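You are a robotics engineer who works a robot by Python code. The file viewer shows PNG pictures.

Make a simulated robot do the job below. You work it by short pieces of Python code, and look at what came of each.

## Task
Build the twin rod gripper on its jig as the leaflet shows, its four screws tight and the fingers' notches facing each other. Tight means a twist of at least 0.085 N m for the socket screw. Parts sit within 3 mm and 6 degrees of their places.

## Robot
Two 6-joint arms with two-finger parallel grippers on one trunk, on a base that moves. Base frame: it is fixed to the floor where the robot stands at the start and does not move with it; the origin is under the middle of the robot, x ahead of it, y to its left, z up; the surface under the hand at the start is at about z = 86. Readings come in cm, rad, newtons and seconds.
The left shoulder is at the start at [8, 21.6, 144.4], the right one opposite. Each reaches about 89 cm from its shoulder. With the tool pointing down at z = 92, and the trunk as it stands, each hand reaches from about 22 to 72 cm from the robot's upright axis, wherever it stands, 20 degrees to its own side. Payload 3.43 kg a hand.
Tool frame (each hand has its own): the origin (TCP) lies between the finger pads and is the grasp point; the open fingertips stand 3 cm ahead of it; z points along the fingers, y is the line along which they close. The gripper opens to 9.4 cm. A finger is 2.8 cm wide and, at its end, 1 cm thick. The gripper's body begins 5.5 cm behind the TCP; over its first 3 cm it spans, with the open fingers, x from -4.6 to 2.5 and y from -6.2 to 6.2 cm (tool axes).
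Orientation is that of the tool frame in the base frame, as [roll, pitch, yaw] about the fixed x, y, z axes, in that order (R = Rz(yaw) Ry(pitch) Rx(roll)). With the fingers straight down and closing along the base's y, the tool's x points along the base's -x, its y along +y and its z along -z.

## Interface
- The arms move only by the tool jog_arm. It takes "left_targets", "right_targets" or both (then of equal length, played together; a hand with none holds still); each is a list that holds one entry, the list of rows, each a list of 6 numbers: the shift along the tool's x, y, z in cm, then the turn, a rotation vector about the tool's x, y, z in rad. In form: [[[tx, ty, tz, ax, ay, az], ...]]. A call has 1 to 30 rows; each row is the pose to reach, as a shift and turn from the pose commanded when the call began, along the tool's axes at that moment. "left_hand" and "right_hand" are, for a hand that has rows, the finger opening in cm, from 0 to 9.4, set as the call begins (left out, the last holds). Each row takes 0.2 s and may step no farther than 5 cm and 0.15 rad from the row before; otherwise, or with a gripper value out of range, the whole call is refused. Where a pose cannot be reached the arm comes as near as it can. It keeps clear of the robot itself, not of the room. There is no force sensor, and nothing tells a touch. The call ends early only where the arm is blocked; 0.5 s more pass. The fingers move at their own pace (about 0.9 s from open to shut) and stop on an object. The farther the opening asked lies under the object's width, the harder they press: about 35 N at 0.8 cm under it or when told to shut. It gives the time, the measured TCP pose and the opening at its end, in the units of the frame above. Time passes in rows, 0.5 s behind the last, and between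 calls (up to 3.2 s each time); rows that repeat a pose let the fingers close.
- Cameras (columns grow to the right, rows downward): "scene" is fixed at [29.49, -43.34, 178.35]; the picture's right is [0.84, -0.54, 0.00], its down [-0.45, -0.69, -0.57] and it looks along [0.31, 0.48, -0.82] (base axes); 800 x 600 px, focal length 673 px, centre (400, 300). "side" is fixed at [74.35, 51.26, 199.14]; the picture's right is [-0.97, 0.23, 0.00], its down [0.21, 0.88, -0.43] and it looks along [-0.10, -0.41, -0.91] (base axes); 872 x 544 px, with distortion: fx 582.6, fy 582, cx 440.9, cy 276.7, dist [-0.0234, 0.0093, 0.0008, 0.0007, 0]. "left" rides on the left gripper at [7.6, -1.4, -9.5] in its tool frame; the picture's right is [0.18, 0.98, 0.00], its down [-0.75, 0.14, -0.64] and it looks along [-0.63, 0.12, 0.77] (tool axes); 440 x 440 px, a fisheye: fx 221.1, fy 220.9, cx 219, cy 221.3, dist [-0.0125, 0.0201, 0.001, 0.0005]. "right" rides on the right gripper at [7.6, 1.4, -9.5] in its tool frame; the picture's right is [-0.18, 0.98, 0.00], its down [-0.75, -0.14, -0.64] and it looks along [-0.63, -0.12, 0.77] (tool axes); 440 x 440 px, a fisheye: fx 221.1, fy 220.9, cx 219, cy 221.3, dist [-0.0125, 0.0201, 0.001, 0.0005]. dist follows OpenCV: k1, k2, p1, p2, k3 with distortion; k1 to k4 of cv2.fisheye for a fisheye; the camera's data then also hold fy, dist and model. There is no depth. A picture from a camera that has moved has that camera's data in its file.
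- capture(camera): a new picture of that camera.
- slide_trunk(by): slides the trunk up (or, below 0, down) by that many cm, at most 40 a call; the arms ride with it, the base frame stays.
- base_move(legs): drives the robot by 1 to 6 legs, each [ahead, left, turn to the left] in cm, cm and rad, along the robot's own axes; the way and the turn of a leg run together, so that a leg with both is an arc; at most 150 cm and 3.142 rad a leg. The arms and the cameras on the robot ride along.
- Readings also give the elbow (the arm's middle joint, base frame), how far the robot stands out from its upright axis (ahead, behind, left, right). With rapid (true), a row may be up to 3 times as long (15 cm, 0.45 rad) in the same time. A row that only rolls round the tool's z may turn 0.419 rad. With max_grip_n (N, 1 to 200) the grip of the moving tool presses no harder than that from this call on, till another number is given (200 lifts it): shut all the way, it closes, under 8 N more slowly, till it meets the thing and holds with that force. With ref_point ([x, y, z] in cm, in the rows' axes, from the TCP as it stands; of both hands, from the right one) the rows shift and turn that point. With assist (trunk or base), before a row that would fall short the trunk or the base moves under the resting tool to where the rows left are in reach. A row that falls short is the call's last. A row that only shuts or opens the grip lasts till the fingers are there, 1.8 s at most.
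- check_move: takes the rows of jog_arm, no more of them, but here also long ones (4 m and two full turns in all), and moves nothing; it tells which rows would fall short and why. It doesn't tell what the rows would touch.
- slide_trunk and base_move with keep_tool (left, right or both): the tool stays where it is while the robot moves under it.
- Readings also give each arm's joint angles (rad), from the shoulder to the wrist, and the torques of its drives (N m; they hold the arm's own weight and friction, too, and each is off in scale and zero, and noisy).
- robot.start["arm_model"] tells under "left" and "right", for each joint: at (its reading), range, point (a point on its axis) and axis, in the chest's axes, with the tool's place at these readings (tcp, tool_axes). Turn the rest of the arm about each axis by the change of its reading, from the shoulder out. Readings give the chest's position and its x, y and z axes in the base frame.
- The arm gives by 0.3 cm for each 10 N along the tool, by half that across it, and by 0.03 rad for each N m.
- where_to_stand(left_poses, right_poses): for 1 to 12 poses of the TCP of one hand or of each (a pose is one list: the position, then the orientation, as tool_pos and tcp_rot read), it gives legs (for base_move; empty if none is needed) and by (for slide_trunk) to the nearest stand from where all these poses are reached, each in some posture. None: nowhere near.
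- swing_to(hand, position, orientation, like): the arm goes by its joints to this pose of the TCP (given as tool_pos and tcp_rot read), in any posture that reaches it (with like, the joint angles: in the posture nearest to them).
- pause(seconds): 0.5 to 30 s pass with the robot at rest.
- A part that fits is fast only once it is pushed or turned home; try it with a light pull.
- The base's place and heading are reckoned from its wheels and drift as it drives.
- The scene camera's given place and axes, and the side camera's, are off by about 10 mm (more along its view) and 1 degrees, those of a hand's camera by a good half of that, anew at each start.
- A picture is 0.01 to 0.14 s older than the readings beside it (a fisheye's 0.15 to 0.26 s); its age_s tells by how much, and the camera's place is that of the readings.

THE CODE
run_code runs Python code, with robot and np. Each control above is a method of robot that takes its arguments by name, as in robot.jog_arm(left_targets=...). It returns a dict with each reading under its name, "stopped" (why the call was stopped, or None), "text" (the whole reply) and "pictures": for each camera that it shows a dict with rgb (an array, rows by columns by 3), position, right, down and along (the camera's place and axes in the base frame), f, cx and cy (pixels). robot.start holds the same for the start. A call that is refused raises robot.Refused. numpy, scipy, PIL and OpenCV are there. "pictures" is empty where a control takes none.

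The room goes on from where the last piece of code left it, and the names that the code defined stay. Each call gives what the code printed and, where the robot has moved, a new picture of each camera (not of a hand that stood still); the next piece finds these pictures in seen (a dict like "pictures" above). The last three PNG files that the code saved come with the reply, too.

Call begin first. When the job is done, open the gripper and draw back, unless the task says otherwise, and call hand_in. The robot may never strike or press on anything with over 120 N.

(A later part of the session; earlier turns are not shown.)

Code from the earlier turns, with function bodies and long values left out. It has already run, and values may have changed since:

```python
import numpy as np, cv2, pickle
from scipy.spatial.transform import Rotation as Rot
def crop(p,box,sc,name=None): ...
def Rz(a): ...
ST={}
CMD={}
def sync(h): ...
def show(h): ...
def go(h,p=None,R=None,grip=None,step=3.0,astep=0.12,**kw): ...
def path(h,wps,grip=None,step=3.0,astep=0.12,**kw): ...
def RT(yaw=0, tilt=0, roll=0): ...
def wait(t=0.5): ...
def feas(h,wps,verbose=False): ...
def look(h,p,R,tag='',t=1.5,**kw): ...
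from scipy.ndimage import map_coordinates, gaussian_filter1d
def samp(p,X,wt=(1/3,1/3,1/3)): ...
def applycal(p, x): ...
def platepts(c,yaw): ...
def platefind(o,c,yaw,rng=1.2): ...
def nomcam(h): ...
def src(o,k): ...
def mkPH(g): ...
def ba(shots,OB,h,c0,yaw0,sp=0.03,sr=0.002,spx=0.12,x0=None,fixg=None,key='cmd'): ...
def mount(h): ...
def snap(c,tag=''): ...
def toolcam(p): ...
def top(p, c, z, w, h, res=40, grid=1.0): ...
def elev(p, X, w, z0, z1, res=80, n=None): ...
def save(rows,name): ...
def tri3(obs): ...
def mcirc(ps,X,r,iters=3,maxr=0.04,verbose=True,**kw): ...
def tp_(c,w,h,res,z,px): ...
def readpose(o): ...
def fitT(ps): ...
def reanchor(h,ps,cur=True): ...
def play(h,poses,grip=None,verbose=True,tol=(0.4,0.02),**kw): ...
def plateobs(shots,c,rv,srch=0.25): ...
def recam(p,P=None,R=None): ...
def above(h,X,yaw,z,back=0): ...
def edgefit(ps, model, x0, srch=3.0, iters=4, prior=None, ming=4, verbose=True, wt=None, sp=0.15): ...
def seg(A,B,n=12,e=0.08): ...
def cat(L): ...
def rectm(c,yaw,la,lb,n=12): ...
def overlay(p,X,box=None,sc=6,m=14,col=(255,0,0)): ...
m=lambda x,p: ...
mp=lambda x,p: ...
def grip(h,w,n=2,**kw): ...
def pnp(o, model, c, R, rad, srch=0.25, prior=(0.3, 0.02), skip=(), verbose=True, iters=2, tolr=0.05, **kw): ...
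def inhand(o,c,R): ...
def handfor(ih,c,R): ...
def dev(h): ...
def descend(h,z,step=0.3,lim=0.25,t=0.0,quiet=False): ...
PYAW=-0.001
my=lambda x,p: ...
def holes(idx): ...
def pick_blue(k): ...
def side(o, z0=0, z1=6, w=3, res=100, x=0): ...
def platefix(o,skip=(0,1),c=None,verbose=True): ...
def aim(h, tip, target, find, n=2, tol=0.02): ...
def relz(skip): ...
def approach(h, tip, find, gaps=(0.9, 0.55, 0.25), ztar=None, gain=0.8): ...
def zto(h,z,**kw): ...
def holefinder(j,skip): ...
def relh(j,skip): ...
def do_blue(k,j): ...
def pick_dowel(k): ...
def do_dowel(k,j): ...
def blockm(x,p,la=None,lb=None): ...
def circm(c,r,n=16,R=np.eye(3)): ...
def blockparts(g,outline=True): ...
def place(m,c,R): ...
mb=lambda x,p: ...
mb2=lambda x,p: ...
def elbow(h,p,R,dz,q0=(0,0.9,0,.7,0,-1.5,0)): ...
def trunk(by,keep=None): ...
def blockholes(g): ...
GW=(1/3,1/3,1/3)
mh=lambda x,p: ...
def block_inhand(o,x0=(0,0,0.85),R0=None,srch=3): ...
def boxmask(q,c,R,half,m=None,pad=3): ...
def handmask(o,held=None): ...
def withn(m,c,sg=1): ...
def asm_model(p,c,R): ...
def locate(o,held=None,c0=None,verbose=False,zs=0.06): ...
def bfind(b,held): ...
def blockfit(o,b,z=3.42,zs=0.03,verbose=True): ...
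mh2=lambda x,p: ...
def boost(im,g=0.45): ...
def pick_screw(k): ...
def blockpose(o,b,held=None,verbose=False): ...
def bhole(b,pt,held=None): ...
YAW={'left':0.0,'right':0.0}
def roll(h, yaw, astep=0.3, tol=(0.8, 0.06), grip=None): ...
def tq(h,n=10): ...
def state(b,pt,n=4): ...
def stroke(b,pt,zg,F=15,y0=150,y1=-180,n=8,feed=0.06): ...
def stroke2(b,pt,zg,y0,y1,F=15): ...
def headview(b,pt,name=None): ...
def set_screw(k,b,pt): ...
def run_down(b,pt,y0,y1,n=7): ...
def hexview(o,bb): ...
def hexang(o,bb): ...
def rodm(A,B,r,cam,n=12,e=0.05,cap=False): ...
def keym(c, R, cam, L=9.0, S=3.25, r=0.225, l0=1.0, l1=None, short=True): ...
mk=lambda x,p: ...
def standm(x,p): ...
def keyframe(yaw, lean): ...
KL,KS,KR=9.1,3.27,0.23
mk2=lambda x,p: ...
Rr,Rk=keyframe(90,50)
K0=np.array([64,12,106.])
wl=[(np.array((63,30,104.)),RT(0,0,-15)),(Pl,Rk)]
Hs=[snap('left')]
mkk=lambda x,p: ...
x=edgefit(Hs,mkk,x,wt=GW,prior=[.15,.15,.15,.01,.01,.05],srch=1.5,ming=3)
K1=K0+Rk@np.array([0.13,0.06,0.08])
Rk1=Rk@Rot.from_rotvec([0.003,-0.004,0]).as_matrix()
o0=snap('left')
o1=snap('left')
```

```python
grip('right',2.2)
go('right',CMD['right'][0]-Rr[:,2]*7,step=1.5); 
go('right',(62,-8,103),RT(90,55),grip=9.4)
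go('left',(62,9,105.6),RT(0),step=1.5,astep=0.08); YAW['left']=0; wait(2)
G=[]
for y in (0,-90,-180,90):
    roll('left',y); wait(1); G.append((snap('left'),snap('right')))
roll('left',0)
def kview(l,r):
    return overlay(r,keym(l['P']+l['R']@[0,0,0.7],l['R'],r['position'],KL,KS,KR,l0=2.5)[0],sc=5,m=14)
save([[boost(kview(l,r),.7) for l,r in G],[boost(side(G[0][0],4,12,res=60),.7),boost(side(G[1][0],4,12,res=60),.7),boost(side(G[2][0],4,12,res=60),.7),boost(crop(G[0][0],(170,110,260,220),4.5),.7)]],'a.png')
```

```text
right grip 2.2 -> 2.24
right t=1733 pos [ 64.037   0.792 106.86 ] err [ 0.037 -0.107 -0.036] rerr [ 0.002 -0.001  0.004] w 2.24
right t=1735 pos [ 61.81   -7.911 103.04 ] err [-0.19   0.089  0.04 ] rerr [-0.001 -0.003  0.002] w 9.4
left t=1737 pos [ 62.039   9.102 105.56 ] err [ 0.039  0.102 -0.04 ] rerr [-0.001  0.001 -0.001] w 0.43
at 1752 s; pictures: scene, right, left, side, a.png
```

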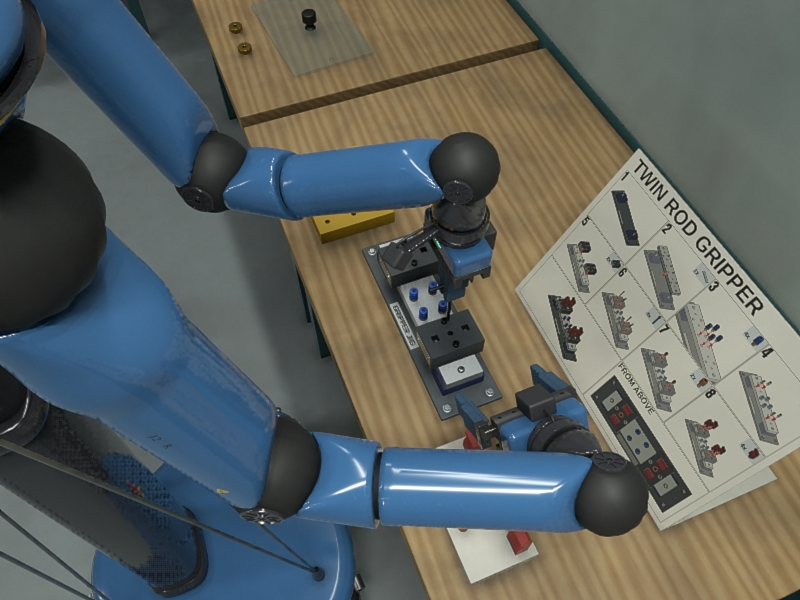

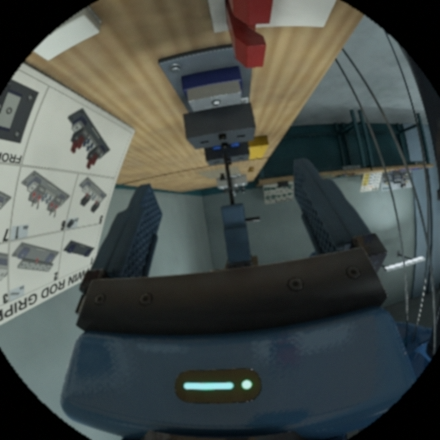

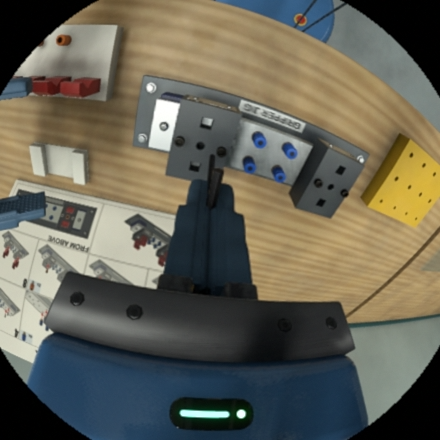

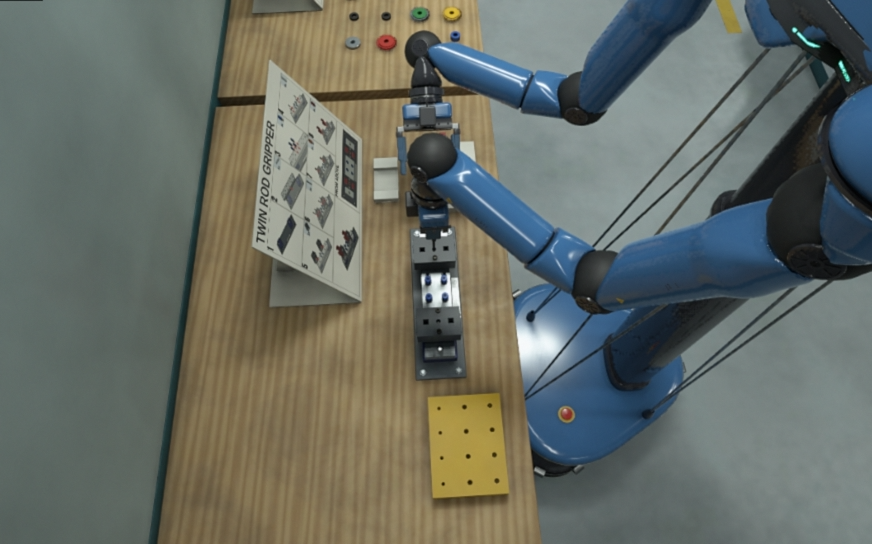

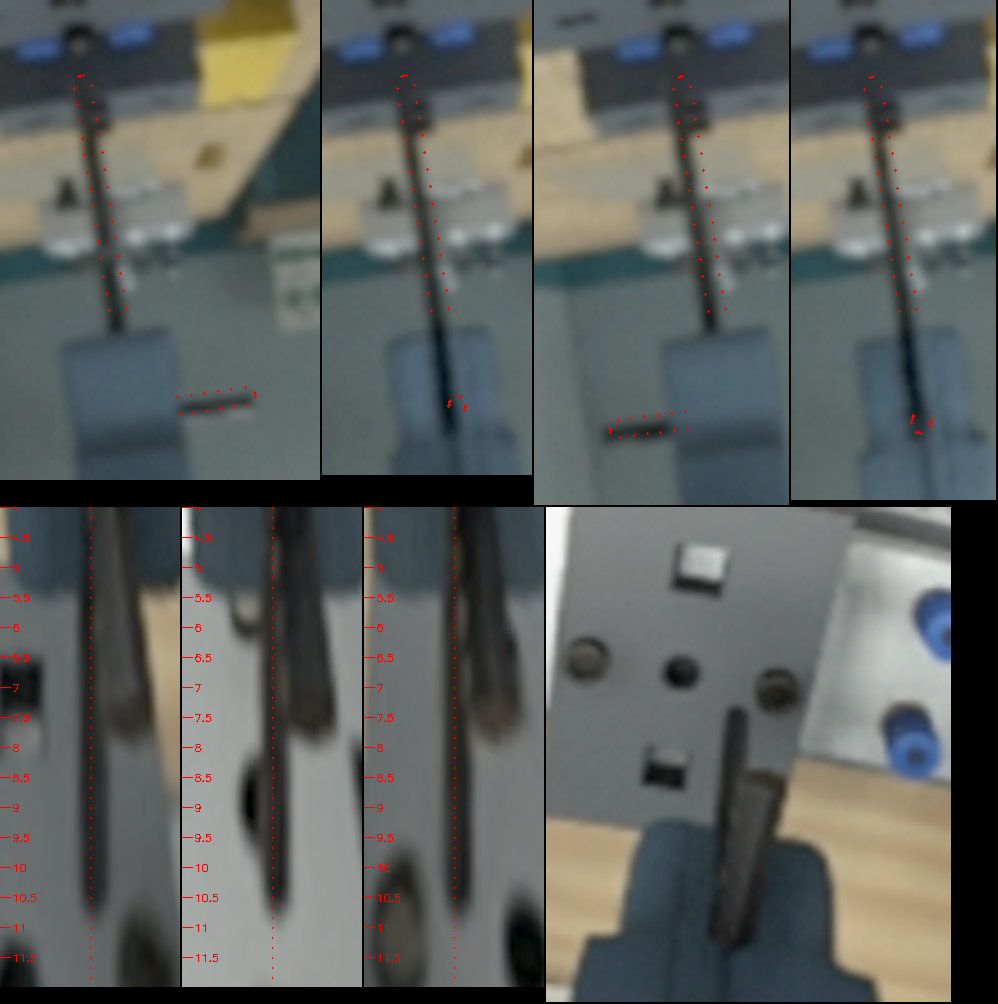

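```python
heldK=(np.array([1.5,0,5]),np.eye(3),np.array([1.9,.3,5.0]))
ST['occ']=[]
def tipsil(o,z0=9.3,z1=11.8,zr=(9.0,9.4,9.8)):
    q=toolcam(o); ys=np.linspace(-.6,.7,66); g=samp(q,np.array([[(0,y,z) for y in ys] for z in zr])).mean(0); gd=gaussian_filter1d(g,3,order=1,mode='nearest')
    ty=(ys[np.argmin(gd)]+ys[np.argmax(gd)])/2
    zs=np.linspace(z0,z1,126); g=samp(q,np.array([[(0,ty+d,z) for z in zs] for d in (-.05,0,.05)])).mean(0); ze=zs[np.argmax(gaussian_filter1d(g,5,order=1,mode='nearest'))]
    return ty,ze
print([np.round(tipsil(l),2) for l,r in G],mount('left')[0])
c,R=locate(G[0][0],heldK,verbose=True,zs=0.2); PC=c.copy(); print(PC)
T=c+R@[-1.2,-7.8+1.3,3.40]
go('left',(T[0]+0.1,T[1],T[2]+10.6),verbose=False,step=0.6)
def krel(n=1):
    wait(0.8); o=snap('left'); c,R=locate(o,heldK,zs=0.15); return o,c,R
for k in range(9):
    zto('left',T[2]+10.3-0.1*k); o,c,R=krel(); h=(R.T@(o['P']-c))[2]-3.40
    print('cmd %.2f tcp above body %.3f'%(CMD['left'][0][2]-T[2],h),np.array(ST['r']['left_joint torques'])[[1,3]],np.round(tipsil(o),2))
    if k>1 and h-(CMD['left'][0][2]-T[2])>0.17: break
zto('left',T[2]+11)
```

```text
[array([ 0.06, 10.82]), array([-0.1 , 10.72]), array([ 0.06, 10.8 ]), array([ 0.1 , 10.84])] [ 8.077 -0.937 -8.953]
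fit [61.768 15.588 90.541  0.001  0.001 -0.004] n 136 mad 0.128 in 1.0
[61.768 15.588 90.541]
cmd 10.30 tcp above body 10.264 [19.44  9.59] [ 0.05 10.82]
cmd 10.20 tcp above body 10.117 [18.75  9.79] [ 0.05 10.82]
cmd 10.10 tcp above body 10.037 [18.95  9.78] [ 0.05 10.8 ]
cmd 10.00 tcp above body 9.966 [18.78  9.47] [ 0.05 10.82]
cmd 9.90 tcp above body 9.894 [17.37  8.6 ] [ 0.05 10.82]
cmd 9.80 tcp above body 9.897 [16.67  8.33] [ 0.05 10.82]
cmd 9.70 tcp above body 9.889 [15.35  7.81] [ 0.05 10.8 ]
at 1764 s; pictures: scene, left, side
```

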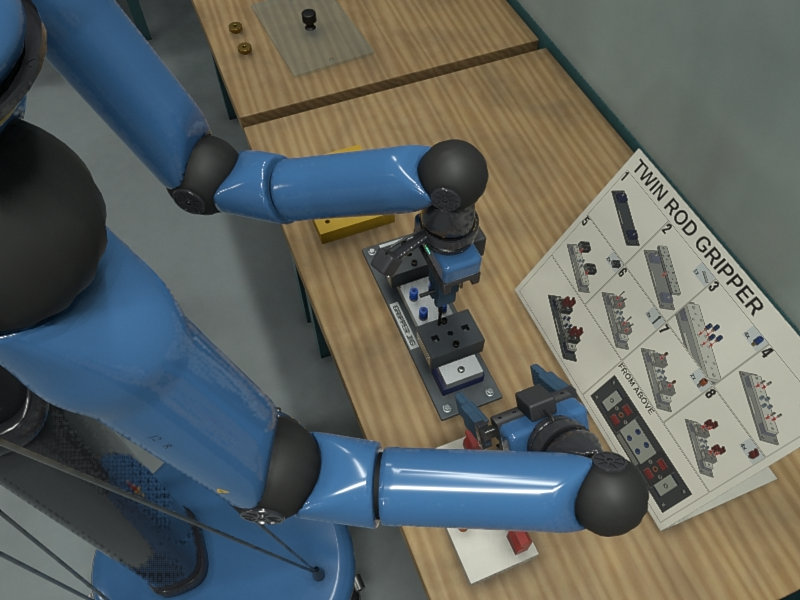

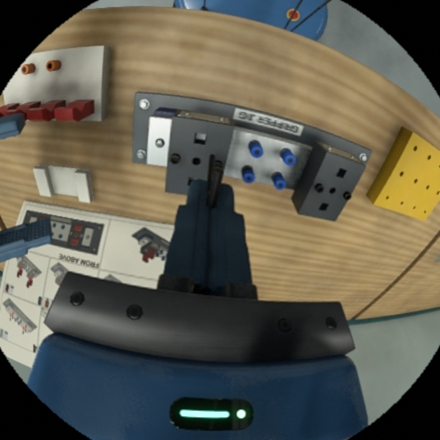

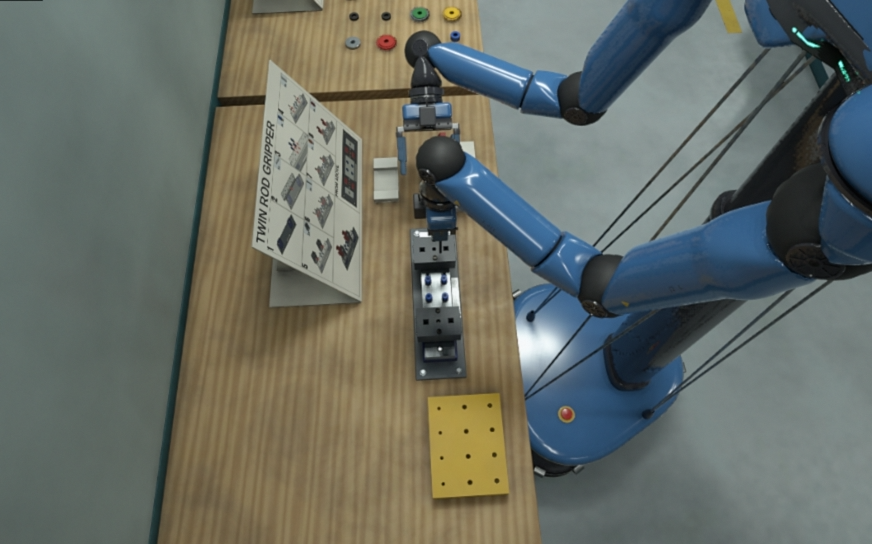

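```python
KT=np.array([0.14,0.03,9.89]); HT=3.93
go('right',(62,-14,104),RT(90,45),verbose=False)
def tipgo(X,yaw,**kw):
    R=RT(yaw); YAW['left']=yaw; return go('left',np.array(X)-R@KT,R,verbose=False,tol=(1.0,0.12),**kw)
def tipcmd(): return CMD['left'][0]+CMD['left'][1]@KT
def sfind(bb):
    def f(o):
        c,R=locate(o,heldK,zs=0.08); return c+R@[0,bb,HT]
    return f
def kstate(bb,n=2):
    T=tq('left',n); o=snap('left'); c,R=locate(o,heldK,zs=0.08); t=R.T@(o['P']+o['R']@KT-c)-[0,bb,HT]
    ye=Rot.from_matrix(R.T@o['R']@(Rz(-PYAW)@o['cR']).T).as_rotvec()[2]
    print('yaw %.1f'%YAW['left'],'cmd dz %.2f'%(tipcmd()[2]-PC[2]-HT),'tip-socket',t,'lag %.4f'%ye,'tq',T[[1,3,6]],'w',o['w'],'n',ST['eres'].size); return o,t,T[6],ye
def engage(bb,yaw):
    S=PC+[0,bb,HT]
    tipgo((*tipcmd()[:2],S[2]+0.6),YAW['left'],step=0.5); tipgo(S+[0,0,0.6],yaw,step=1.5)
    approach('left',KT,sfind(bb),gaps=(0.5,0.32,0.15),ztar=S[2])
    for dz in (0.0,-0.1,-0.2,-0.3,-0.4,-0.5):
        X=tipcmd(); X[2]=S[2]+dz; tipgo(X,yaw); o,t,T,ye=kstate(bb)
        if t[2]-dz>0.16: break
    return o,t
o,t=engage(-9.9,-24)
save([[boost(crop(o,(170,110,260,220),6),.7)]],'a.png')
```

```text
CHECK None ['right hand out of reach, approached as far as the arm can: row 1 (row 1: joint 5 at its end (1 is at the shoulder); short by 0.8 cm and 0.017 rad)'] dev 4.97 0.142
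right t=1764 pos [ 62.045  -9.139 102.95 ] err [ 0.045  4.861 -1.05 ] rerr [ 0.142 -0.003  0.002] w 9.4
Traceback (most recent call last):
  File "code86", line 3, in <module>
    go('right',(62,-14,104),RT(90,45),verbose=False)
    ~~^^^^^^^^^^^^^^^^^^^^^^^^^^^^^^^^^^^^^^^^^^^^^^
RuntimeError: stopped
at 1764 s; pictures: scene, right, side
```

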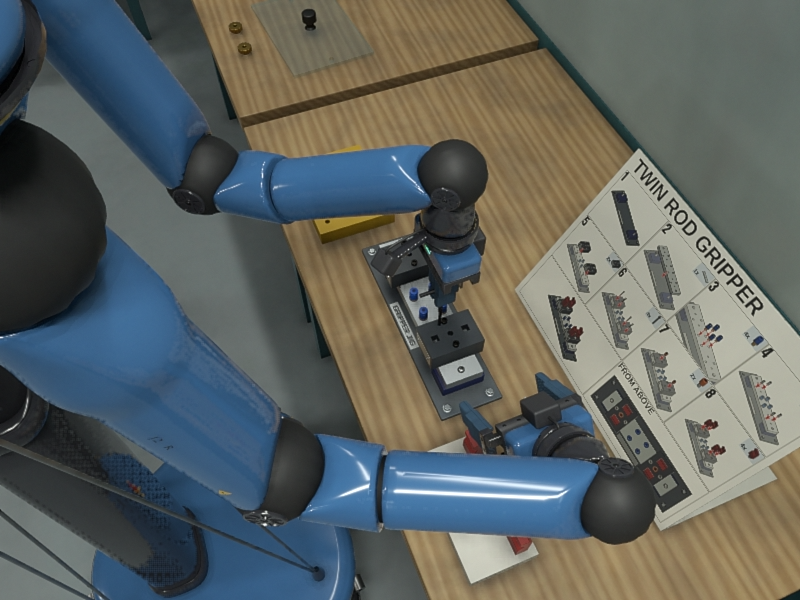

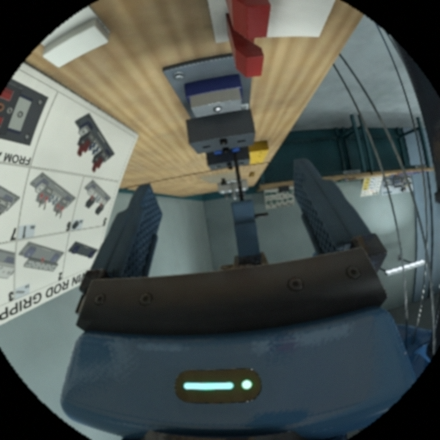

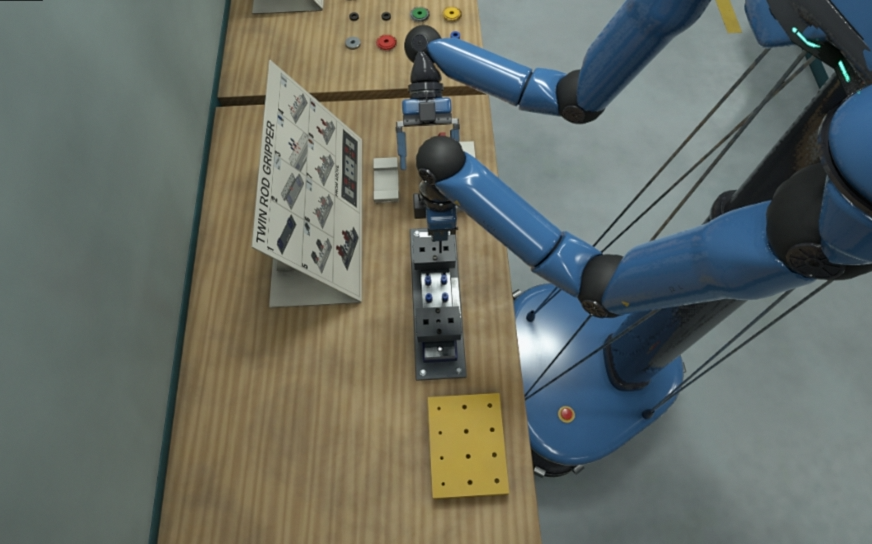

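```python
wait(1.5); sync('right')
wp=[(np.array((63,-9,102.5)),RT(60,45)),(np.array((62,-18,103.)),RT(20,25))]
print(feas('right',wp,True)); path('right',wp)
def tipgo(X,yaw,**kw):
    R=RT(yaw); YAW['left']=yaw; return go('left',np.array(X)-R@KT,R,verbose=False,tol=(1.0,0.12),**kw)
def tipcmd(): return CMD['left'][0]+CMD['left'][1]@KT
def sfind(bb):
    def f(o):
        c,R=locate(o,heldK,zs=0.08); return c+R@[0,bb,HT]
    return f
def kstate(bb,n=2):
    T=tq('left',n); o=snap('left'); c,R=locate(o,heldK,zs=0.08); t=R.T@(o['P']+o['R']@KT-c)-[0,bb,HT]
    ye=Rot.from_matrix(R.T@o['R']@(Rz(-PYAW)@o['cR']).T).as_rotvec()[2]
    print('yaw %.1f'%YAW['left'],'cmd dz %.2f'%(tipcmd()[2]-PC[2]-HT),'tip-socket',t,'lag %.4f'%ye,'tq',T[[1,3,6]],'w',o['w'],'n',ST['eres'].size); return o,t,T[6],ye
def engage(bb,yaw):
    S=PC+[0,bb,HT]
    tipgo((*tipcmd()[:2],S[2]+0.55),YAW['left'],step=0.5); tipgo(S+[0,0,0.55],yaw,step=1.5)
    approach('left',KT,sfind(bb),gaps=(0.45,0.3,0.15),ztar=S[2])
    for dz in (0.0,-0.1,-0.2,-0.3,-0.4,-0.5):
        X=tipcmd(); X[2]=S[2]+dz; tipgo(X,yaw); o,t,T,ye=kstate(bb)
        if t[2]-dz>0.16: break
    return o,t
o,t=engage(-9.9,-24)
save([[boost(crop(o,(170,110,260,220),6),.7)]],'a.png')
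```

```text
feas 0.0 [ 0.468 -0.064  0.     1.986  0.312 -1.61  -0.752]
True
right t=1768 pos [ 61.867 -18.123 103.1  ] err [-0.133 -0.123  0.1  ] rerr [-0.005  0.001 -0.001] w 9.4
 aim [-0.084 -0.038 -0.36 ]
 aim [ 0.    -0.074 -0.223]
 aim [ 0.007  0.033 -0.086]
yaw -24.0 cmd dz 0.00 tip-socket [-0.002 -0.022 -0.044] lag 0.0026 tq [21.02   9.585  0.19 ] w 0.43 n 135
yaw -24.0 cmd dz -0.10 tip-socket [ 0.007  0.002 -0.196] lag 0.0026 tq [21.985  9.97   0.235] w 0.43 n 135
yaw -24.0 cmd dz -0.20 tip-socket [-0.013  0.004 -0.259] lag 0.0023 tq [21.54   9.665  0.22 ] w 0.43 n 136
yaw -24.0 cmd dz -0.30 tip-socket [-0.011  0.006 -0.311] lag 0.0024 tq [19.545  9.04   0.285] w 0.43 n 136
yaw -24.0 cmd dz -0.40 tip-socket [-0.008  0.006 -0.311] lag 0.0025 tq [19.03  8.44  0.25] w 0.43 n 139
yaw -24.0 cmd dz -0.50 tip-socket [-0.01   0.005 -0.315] lag 0.0024 tq [17.805  7.39   0.19 ] w 0.43 n 136
at 1783 s; pictures: scene, right, left, side, a.png
```

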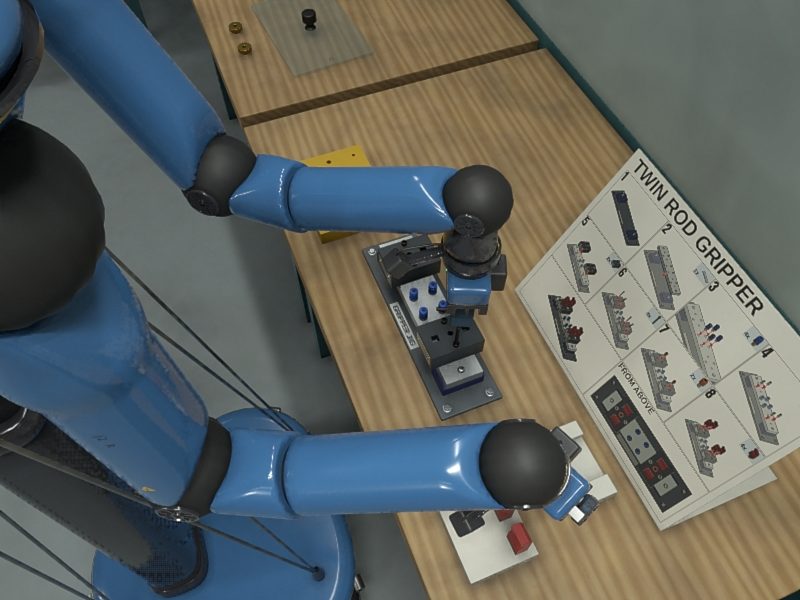

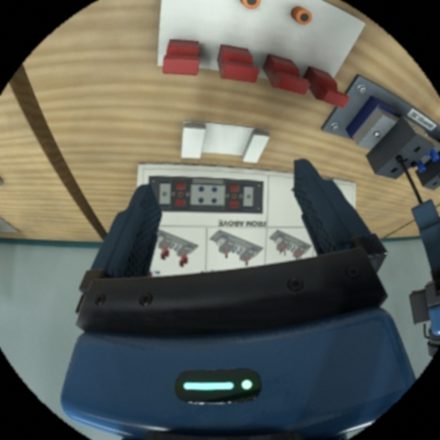

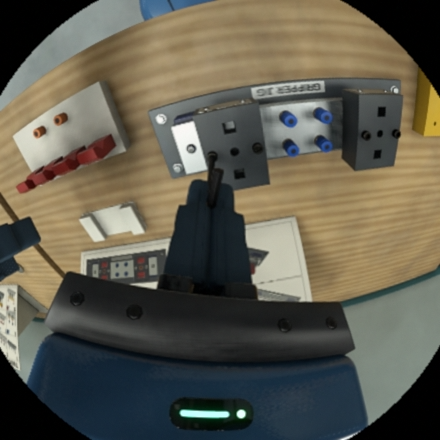

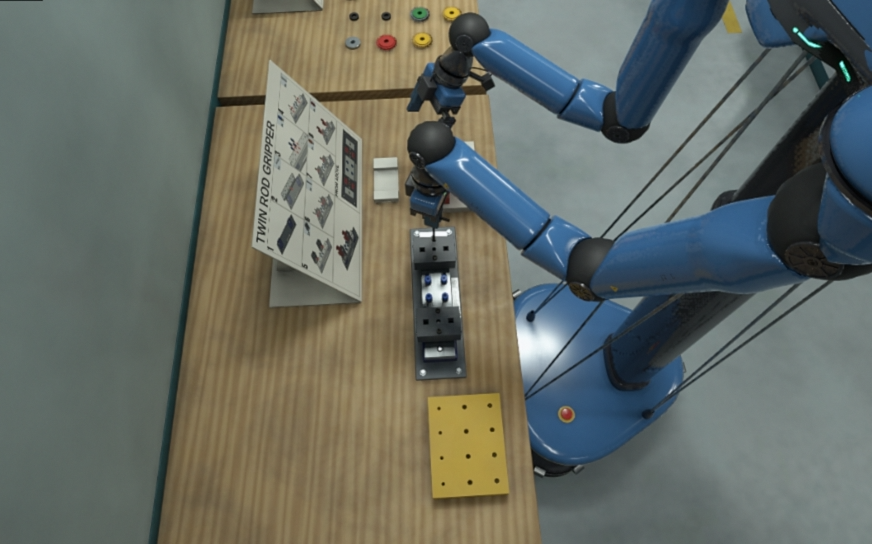

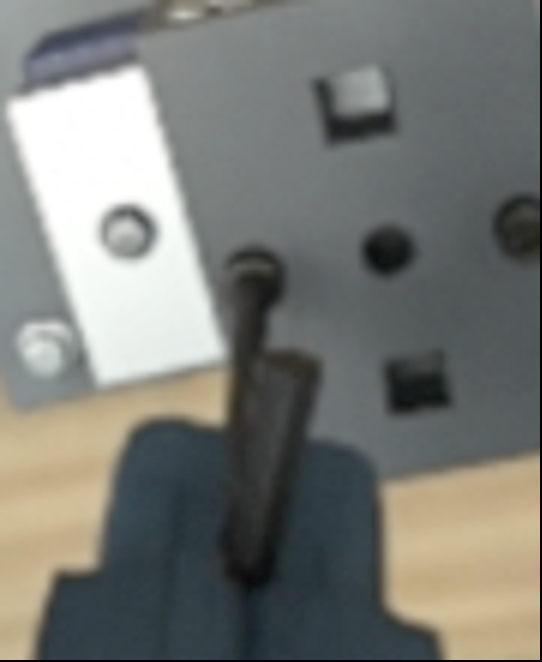

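```python
def army(o):
    q=toolcam(o); ys=np.linspace(-.7,.7,141); g=samp(q,np.array([[(x,y,0.7) for y in ys] for x in (2.9,3.0,3.1)])).mean(0); gd=gaussian_filter1d(g,4,order=1,mode='nearest')
    k=np.argmax(gd*(ys>0)); return ys[k]
X=tipcmd(); X[2]+=0.05; tipgo(X,YAW['left'])
T0=tq('left',40)[6]; print('zero',T0)
for k in range(10):
    tipgo(X,YAW['left']-2.5); o,t,T,ye=kstate(-9.9,10); print('      twist %.3f'%(T0-T),'arm edge %.2f'%army(o))
    if T0-T>0.10 or t[2]>-0.2: break
```

```text
zero 0.2122500000000001
yaw -26.5 cmd dz -0.45 tip-socket [-0.017  0.01  -0.328] lag 0.0022 tq [18.838  8.288  0.208] w 0.43 n 133
      twist 0.004 arm edge 0.25
yaw -29.0 cmd dz -0.45 tip-socket [-0.02  0.02 -0.31] lag 0.0029 tq [19.042  8.416  0.207] w 0.43 n 135
      twist 0.005 arm edge 0.25
yaw -31.5 cmd dz -0.45 tip-socket [-0.018  0.028 -0.325] lag 0.0038 tq [18.972  8.354  0.215] w 0.43 n 136
      twist -0.003 arm edge 0.24
yaw -34.0 cmd dz -0.45 tip-socket [-0.014  0.06  -0.316] lag 0.0072 tq [19.257  8.379  0.169] w 0.43 n 136
      twist 0.043 arm edge 0.20
yaw -36.5 cmd dz -0.45 tip-socket [-0.036  0.04  -0.314] lag 0.0058 tq [17.853  7.715  0.17 ] w 0.43 n 134
      twist 0.042 arm edge 0.20
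yaw -39.0 cmd dz -0.45 tip-socket [-0.037  0.039 -0.314] lag 0.0054 tq [18.003  7.798  0.138] w 0.43 n 135
      twist 0.074 arm edge 0.20
yaw -41.5 cmd dz -0.45 tip-socket [-0.022  0.039 -0.32 ] lag 0.0082 tq [17.956  7.608  0.108] w 0.43 n 134
      twist 0.104 arm edge 0.20
at 1843 s; pictures: scene, left, side
```

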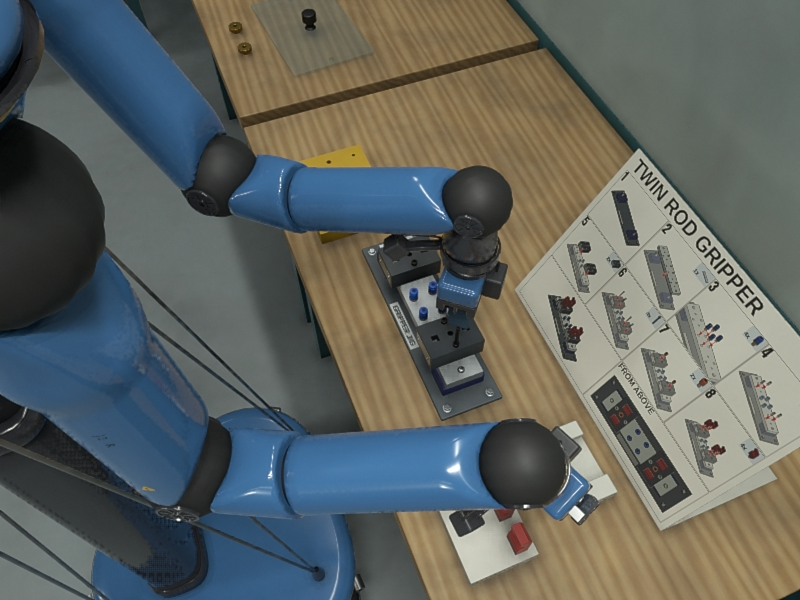

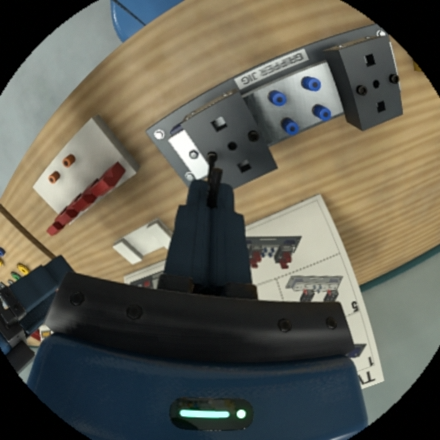

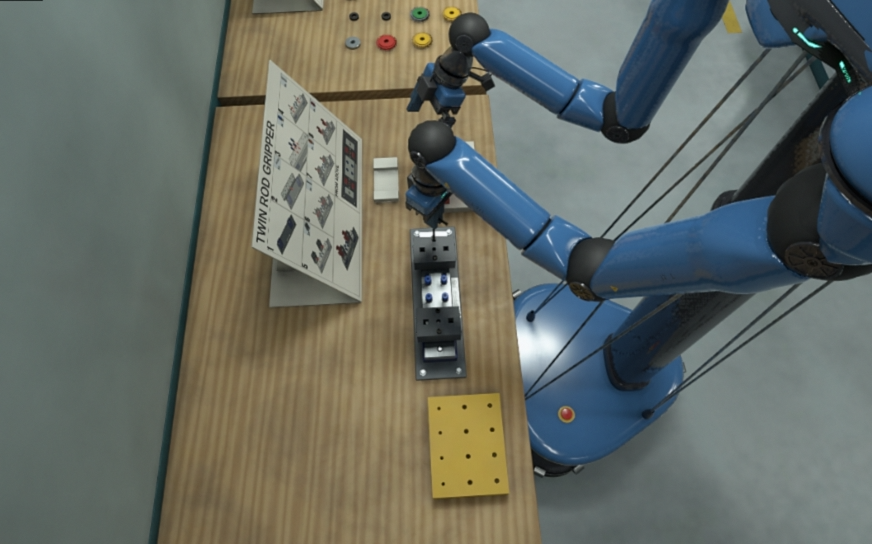

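```python
print('twist now',T0-tq('left',40)[6])
for k in range(6):
    tipgo(X,YAW['left']-1.5); o,t,T,ye=kstate(-9.9,25); print('      twist %.3f'%(T0-T),'arm edge %.2f'%army(o))
    if T0-T>0.135 or t[2]>-0.2: break
print('twist held',T0-tq('left',40)[6])
```

```text
twist now 0.05925000000000011
yaw -43.0 cmd dz -0.45 tip-socket [-0.037  0.032 -0.323] lag 0.0030 tq [18.176  7.744  0.145] w 0.43 n 134
      twist 0.067 arm edge 0.21
yaw -44.5 cmd dz -0.45 tip-socket [-0.024  0.053 -0.328] lag 0.0058 tq [17.988  7.687  0.17 ] w 0.43 n 138
      twist 0.043 arm edge 0.21
yaw -46.0 cmd dz -0.45 tip-socket [-0.038  0.043 -0.317] lag 0.0036 tq [18.069  7.677  0.156] w 0.43 n 136
      twist 0.056 arm edge 0.21
yaw -47.5 cmd dz -0.45 tip-socket [-0.014  0.047 -0.332] lag 0.0095 tq [19.25   8.508  0.139] w 0.43 n 137
      twist 0.073 arm edge 0.21
yaw -49.0 cmd dz -0.45 tip-socket [-0.001  0.075 -0.337] lag 0.0064 tq [19.049  8.55   0.156] w 0.43 n 137
      twist 0.057 arm edge 0.21
yaw -50.5 cmd dz -0.45 tip-socket [-0.005  0.06  -0.358] lag 0.0122 tq [18.114  7.653  0.133] w 0.43 n 139
      twist 0.079 arm edge 0.20
twist held 0.06925000000000009
at 1963 s; pictures: scene, left, side
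```

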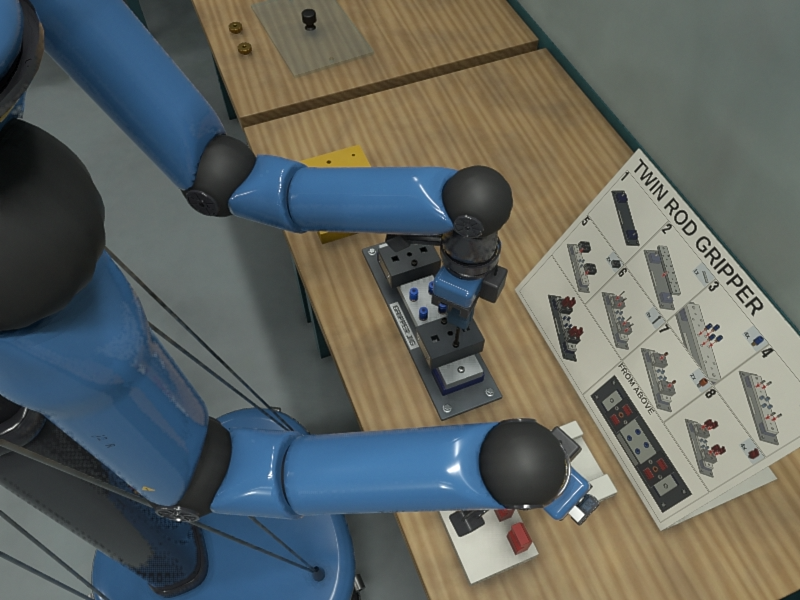

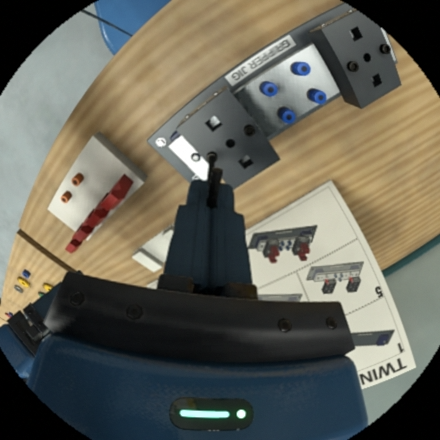

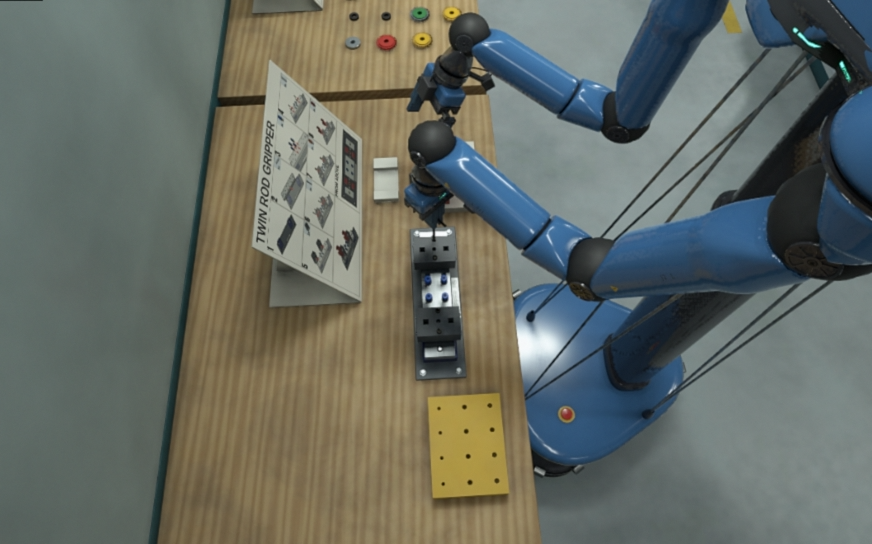

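```python
LOG=[]
for k in range(9):
    tipgo(X,YAW['left']-5); Ts=np.array([wait(0.5)['left_joint torques'][6] for i in range(36)]); o,t,T,ye=kstate(-9.9,1)
    tw=T0-Ts.mean(); LOG.append((YAW['left'],tw)); print('      twist %.3f (first third %.3f, last third %.3f) sd %.3f'%(tw,T0-Ts[:12].mean(),T0-Ts[-12:].mean(),Ts.std()),'arm edge %.2f'%army(o))
    if tw>0.125 or t[2]>-0.2: break
```

```text
yaw -55.5 cmd dz -0.45 tip-socket [-0.013  0.06  -0.326] lag 0.0110 tq [17.94  8.2   0.11] w 0.43 n 138
      twist 0.071 (first third 0.068, last third 0.062) sd 0.041 arm edge 0.20
yaw -60.5 cmd dz -0.45 tip-socket [-0.006  0.056 -0.324] lag 0.0094 tq [17.89  7.79  0.09] w 0.43 n 139
      twist 0.055 (first third 0.086, last third 0.050) sd 0.039 arm edge 0.22
yaw -65.5 cmd dz -0.45 tip-socket [-0.001  0.045 -0.327] lag 0.0072 tq [17.86  7.74  0.12] w 0.44 n 137
      twist 0.090 (first third 0.114, last third 0.049) sd 0.050 arm edge 0.18
yaw -70.5 cmd dz -0.45 tip-socket [ 0.007  0.036 -0.324] lag 0.0066 tq [18.39  7.84  0.16] w 0.42 n 138
      twist 0.110 (first third 0.134, last third 0.069) sd 0.049 arm edge 0.16
yaw -75.5 cmd dz -0.45 tip-socket [ 0.04   0.042 -0.323] lag 0.0074 tq [18.15  7.48  0.15] w 0.44 n 135
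      twist 0.106 (first third 0.121, last third 0.066) sd 0.059 arm edge 0.17
yaw -80.5 cmd dz -0.45 tip-socket [ 0.056  0.037 -0.314] lag 0.0081 tq [18.78  7.79  0.08] w 0.45 n 133
      twist 0.129 (first third 0.133, last third 0.136) sd 0.046 arm edge 0.16
at 2079 s; pictures: scene, left, side
```

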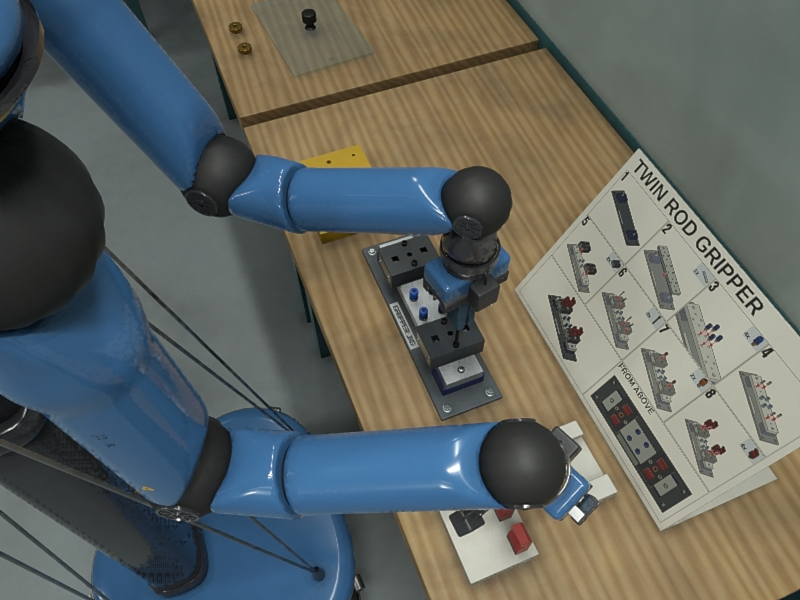

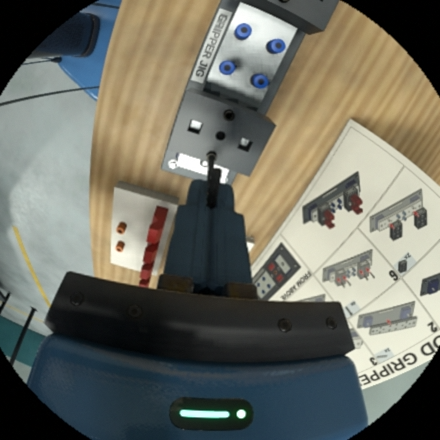

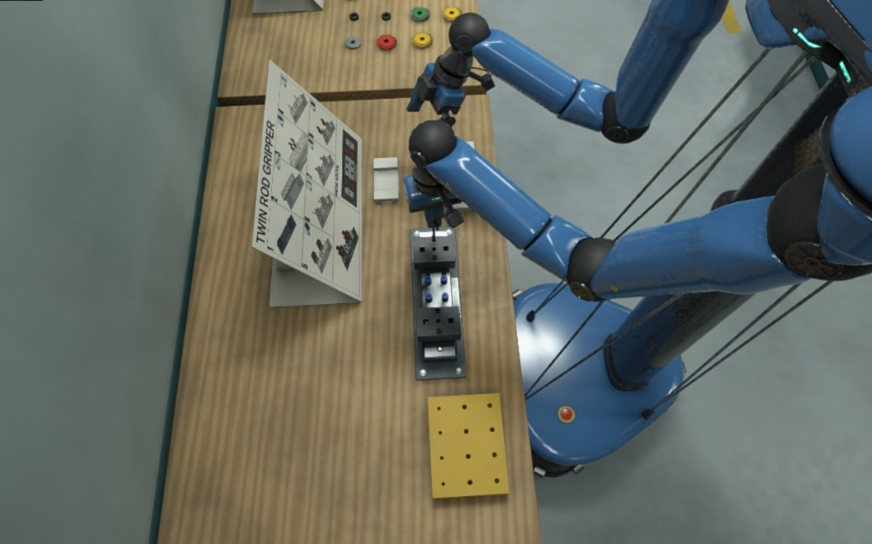

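```python
def disengage(bb):
    X=tipcmd(); X[2]=PC[2]+HT-0.28; tipgo(X,YAW['left']+6.5); print('eased, twist %.3f'%(T0-tq('left',12)[6]))
    X[2]=PC[2]+HT+0.55; tipgo(X,YAW['left'],step=0.2); wait(0.8); o=snap('left'); print('key tip',np.round(tipsil(o),2),'w',o['w'])
disengage(-9.9)
def hexlook(bb):
    p,R=above('left',PC+[0,bb,0],0,PC[2]+HT+0.55+KT[2],0.3)
    go('left',p,R,verbose=False,step=1.5); YAW['left']=0; wait(1.2); out=[]
    for i in range(3):
        o=snap('left'); c,R=locate(o,heldK); X=c+R@[0,bb,3.65]; an=np.linspace(0,2*np.pi,72,endpoint=False)
        D=np.c_[np.cos(an),np.sin(an),0*an]; g=np.mean([samp(o,X+D*r) for r in (0.21,0.24,0.27)],0); out.append((g*np.exp(6j*an)).mean()); wait(0.5)
    z=np.mean(out); print('hex angle',np.degrees(np.angle(out))/6,np.abs(out))
    v=top(o,X,X[2],1.4,1.4,200,0).astype(float); lo,hi=np.percentile(v,1),np.percentile(v,99); return (np.clip((v-lo)/(hi-lo),0,1)*255).astype(np.uint8)
save([[hexlook(-9.9),hexlook(-5.7)]],'a.png')
```

```text
eased, twist -0.002
key tip [ 0.02 10.82] w 0.43
hex angle [-13.77  -12.902 -12.554] [1.209 1.398 1.104]
hex angle [-26.683 -25.033 -27.432] [0.848 0.864 0.825]
at 2097 s; pictures: scene, left, side, a.png
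```

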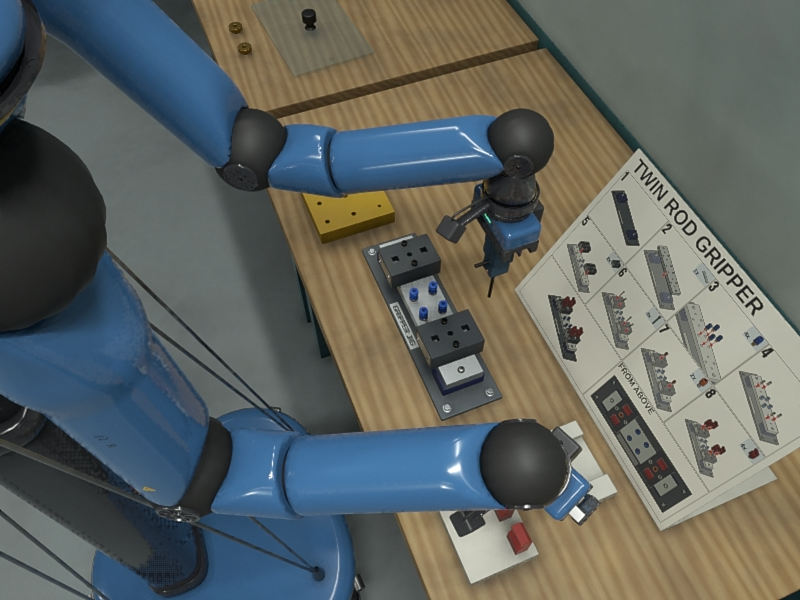

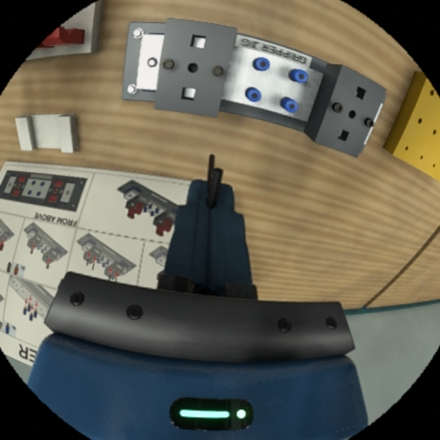

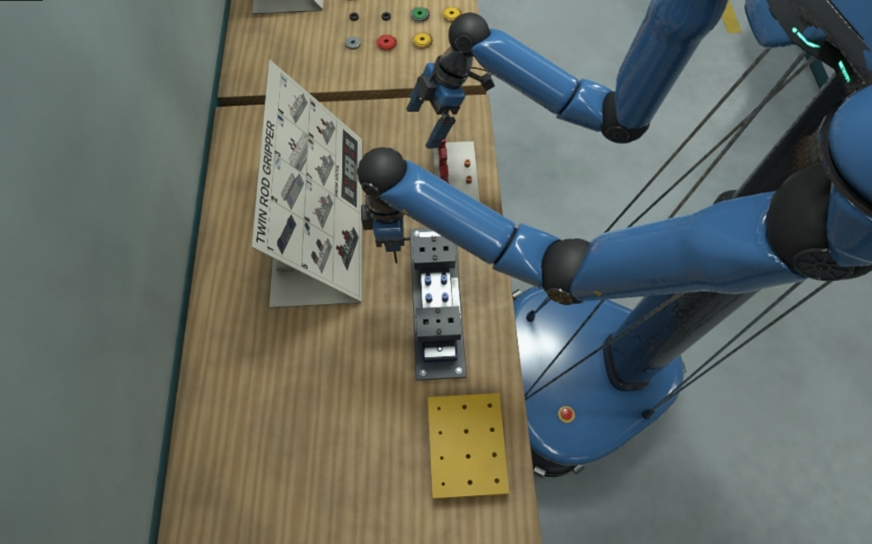

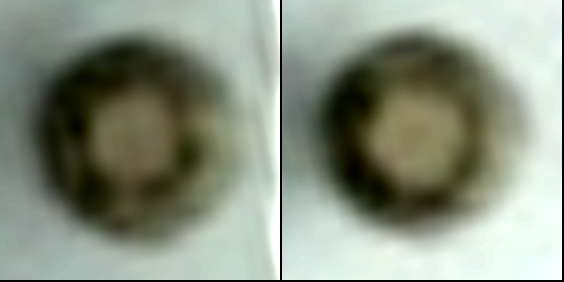

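```python
def tighten(bb,yaw):
    global T0
    o,t=engage(bb,yaw)
    if t[2]>-0.25: raise RuntimeError('not engaged')
    X=tipcmd(); X[2]+=0.05; tipgo(X,yaw); T0=tq('left',40)[6]; print('zero',T0); tws=[]
    for k in range(16):
        tipgo(X,YAW['left']-(10 if k<3 else 5),astep=0.05); Ts=np.array([wait(0.5)['left_joint torques'][6] for i in range(22)]); o,t,T,ye=kstate(bb,1)
        tw=T0-Ts.mean(); tws.append(tw); print('      twist %.3f'%tw,'arm edge %.2f'%army(o))
        if t[2]>-0.2: raise RuntimeError('key rose')
        if tw>0.15 or (len(tws)>1 and np.mean(tws[-2:])>0.125): break
    disengage(bb)
tighten(-5.7,33)
save([[hexlook(-5.7)]],'a.png')
```

```text
aim [-0.086 -0.054 -0.426]
 aim [-0.01  -0.103 -0.317]
 aim [ 0.     0.012 -0.084]
yaw 33.0 cmd dz 0.00 tip-socket [ 0.006 -0.04   0.005] lag 0.0044 tq [19.035  9.35   0.25 ] w 0.43 n 120
yaw 33.0 cmd dz -0.10 tip-socket [ 0.013 -0.006 -0.137] lag 0.0043 tq [19.865 10.22   0.21 ] w 0.43 n 120
yaw 33.0 cmd dz -0.20 tip-socket [ 0.029 -0.022 -0.264] lag 0.0036 tq [19.47  9.78  0.23] w 0.43 n 120
yaw 33.0 cmd dz -0.30 tip-socket [ 0.02  -0.022 -0.287] lag 0.0031 tq [19.185  9.77   0.225] w 0.43 n 120
yaw 33.0 cmd dz -0.40 tip-socket [ 0.025 -0.026 -0.292] lag 0.0036 tq [17.845  8.605  0.23 ] w 0.43 n 120
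yaw 33.0 cmd dz -0.50 tip-socket [ 0.026 -0.028 -0.288] lag 0.0038 tq [17.305  8.135  0.195] w 0.43 n 120
zero 0.22725
yaw 23.0 cmd dz -0.45 tip-socket [-0.025 -0.002 -0.287] lag 0.0066 tq [17.13  8.18  0.12] w 0.43 n 131
      twist 0.085 arm edge 0.21
yaw 13.0 cmd dz -0.45 tip-socket [-0.031  0.026 -0.298] lag 0.0043 tq [17.02  7.65  0.24] w 0.43 n 138
      twist 0.077 arm edge 0.21
yaw 3.0 cmd dz -0.45 tip-socket [-0.053  0.018 -0.277] lag 0.0030 tq [17.26  8.36  0.14] w 0.44 n 134
      twist 0.112 arm edge 0.20
yaw -2.0 cmd dz -0.45 tip-socket [-0.032  0.008 -0.314] lag 0.0063 tq [17.35  8.19  0.13] w 0.43 n 137
      twist 0.084 arm edge 0.20
yaw -7.0 cmd dz -0.45 tip-socket [-0.04   0.036 -0.31 ] lag 0.0085 tq [16.9   7.76  0.12] w 0.38 n 136
      twist 0.101 arm edge 0.20
yaw -12.0 cmd dz -0.45 tip-socket [-0.044  0.036 -0.32 ] lag 0.0076 tq [17.8   8.03  0.19] w 0.4 n 141
      twist 0.116 arm edge 0.19
yaw -17.0 cmd dz -0.45 tip-socket [-0.034  0.02  -0.294] lag 0.0086 tq [16.87  7.74  0.17] w 0.45 n 176
      twist 0.099 arm edge 0.22
yaw -22.0 cmd dz -0.45 tip-socket [-0.029  0.046 -0.309] lag 0.0127 tq [17.47  7.79  0.12] w 0.45 n 179
      twist 0.182 arm edge 0.45
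eased, twist 0.026
key tip [ 0.04 11.46] w 0.43
hex angle [-9.103 -9.872 -9.615] [1.44  1.085 0.817]
at 2246 s; pictures: scene, side, a.png
```

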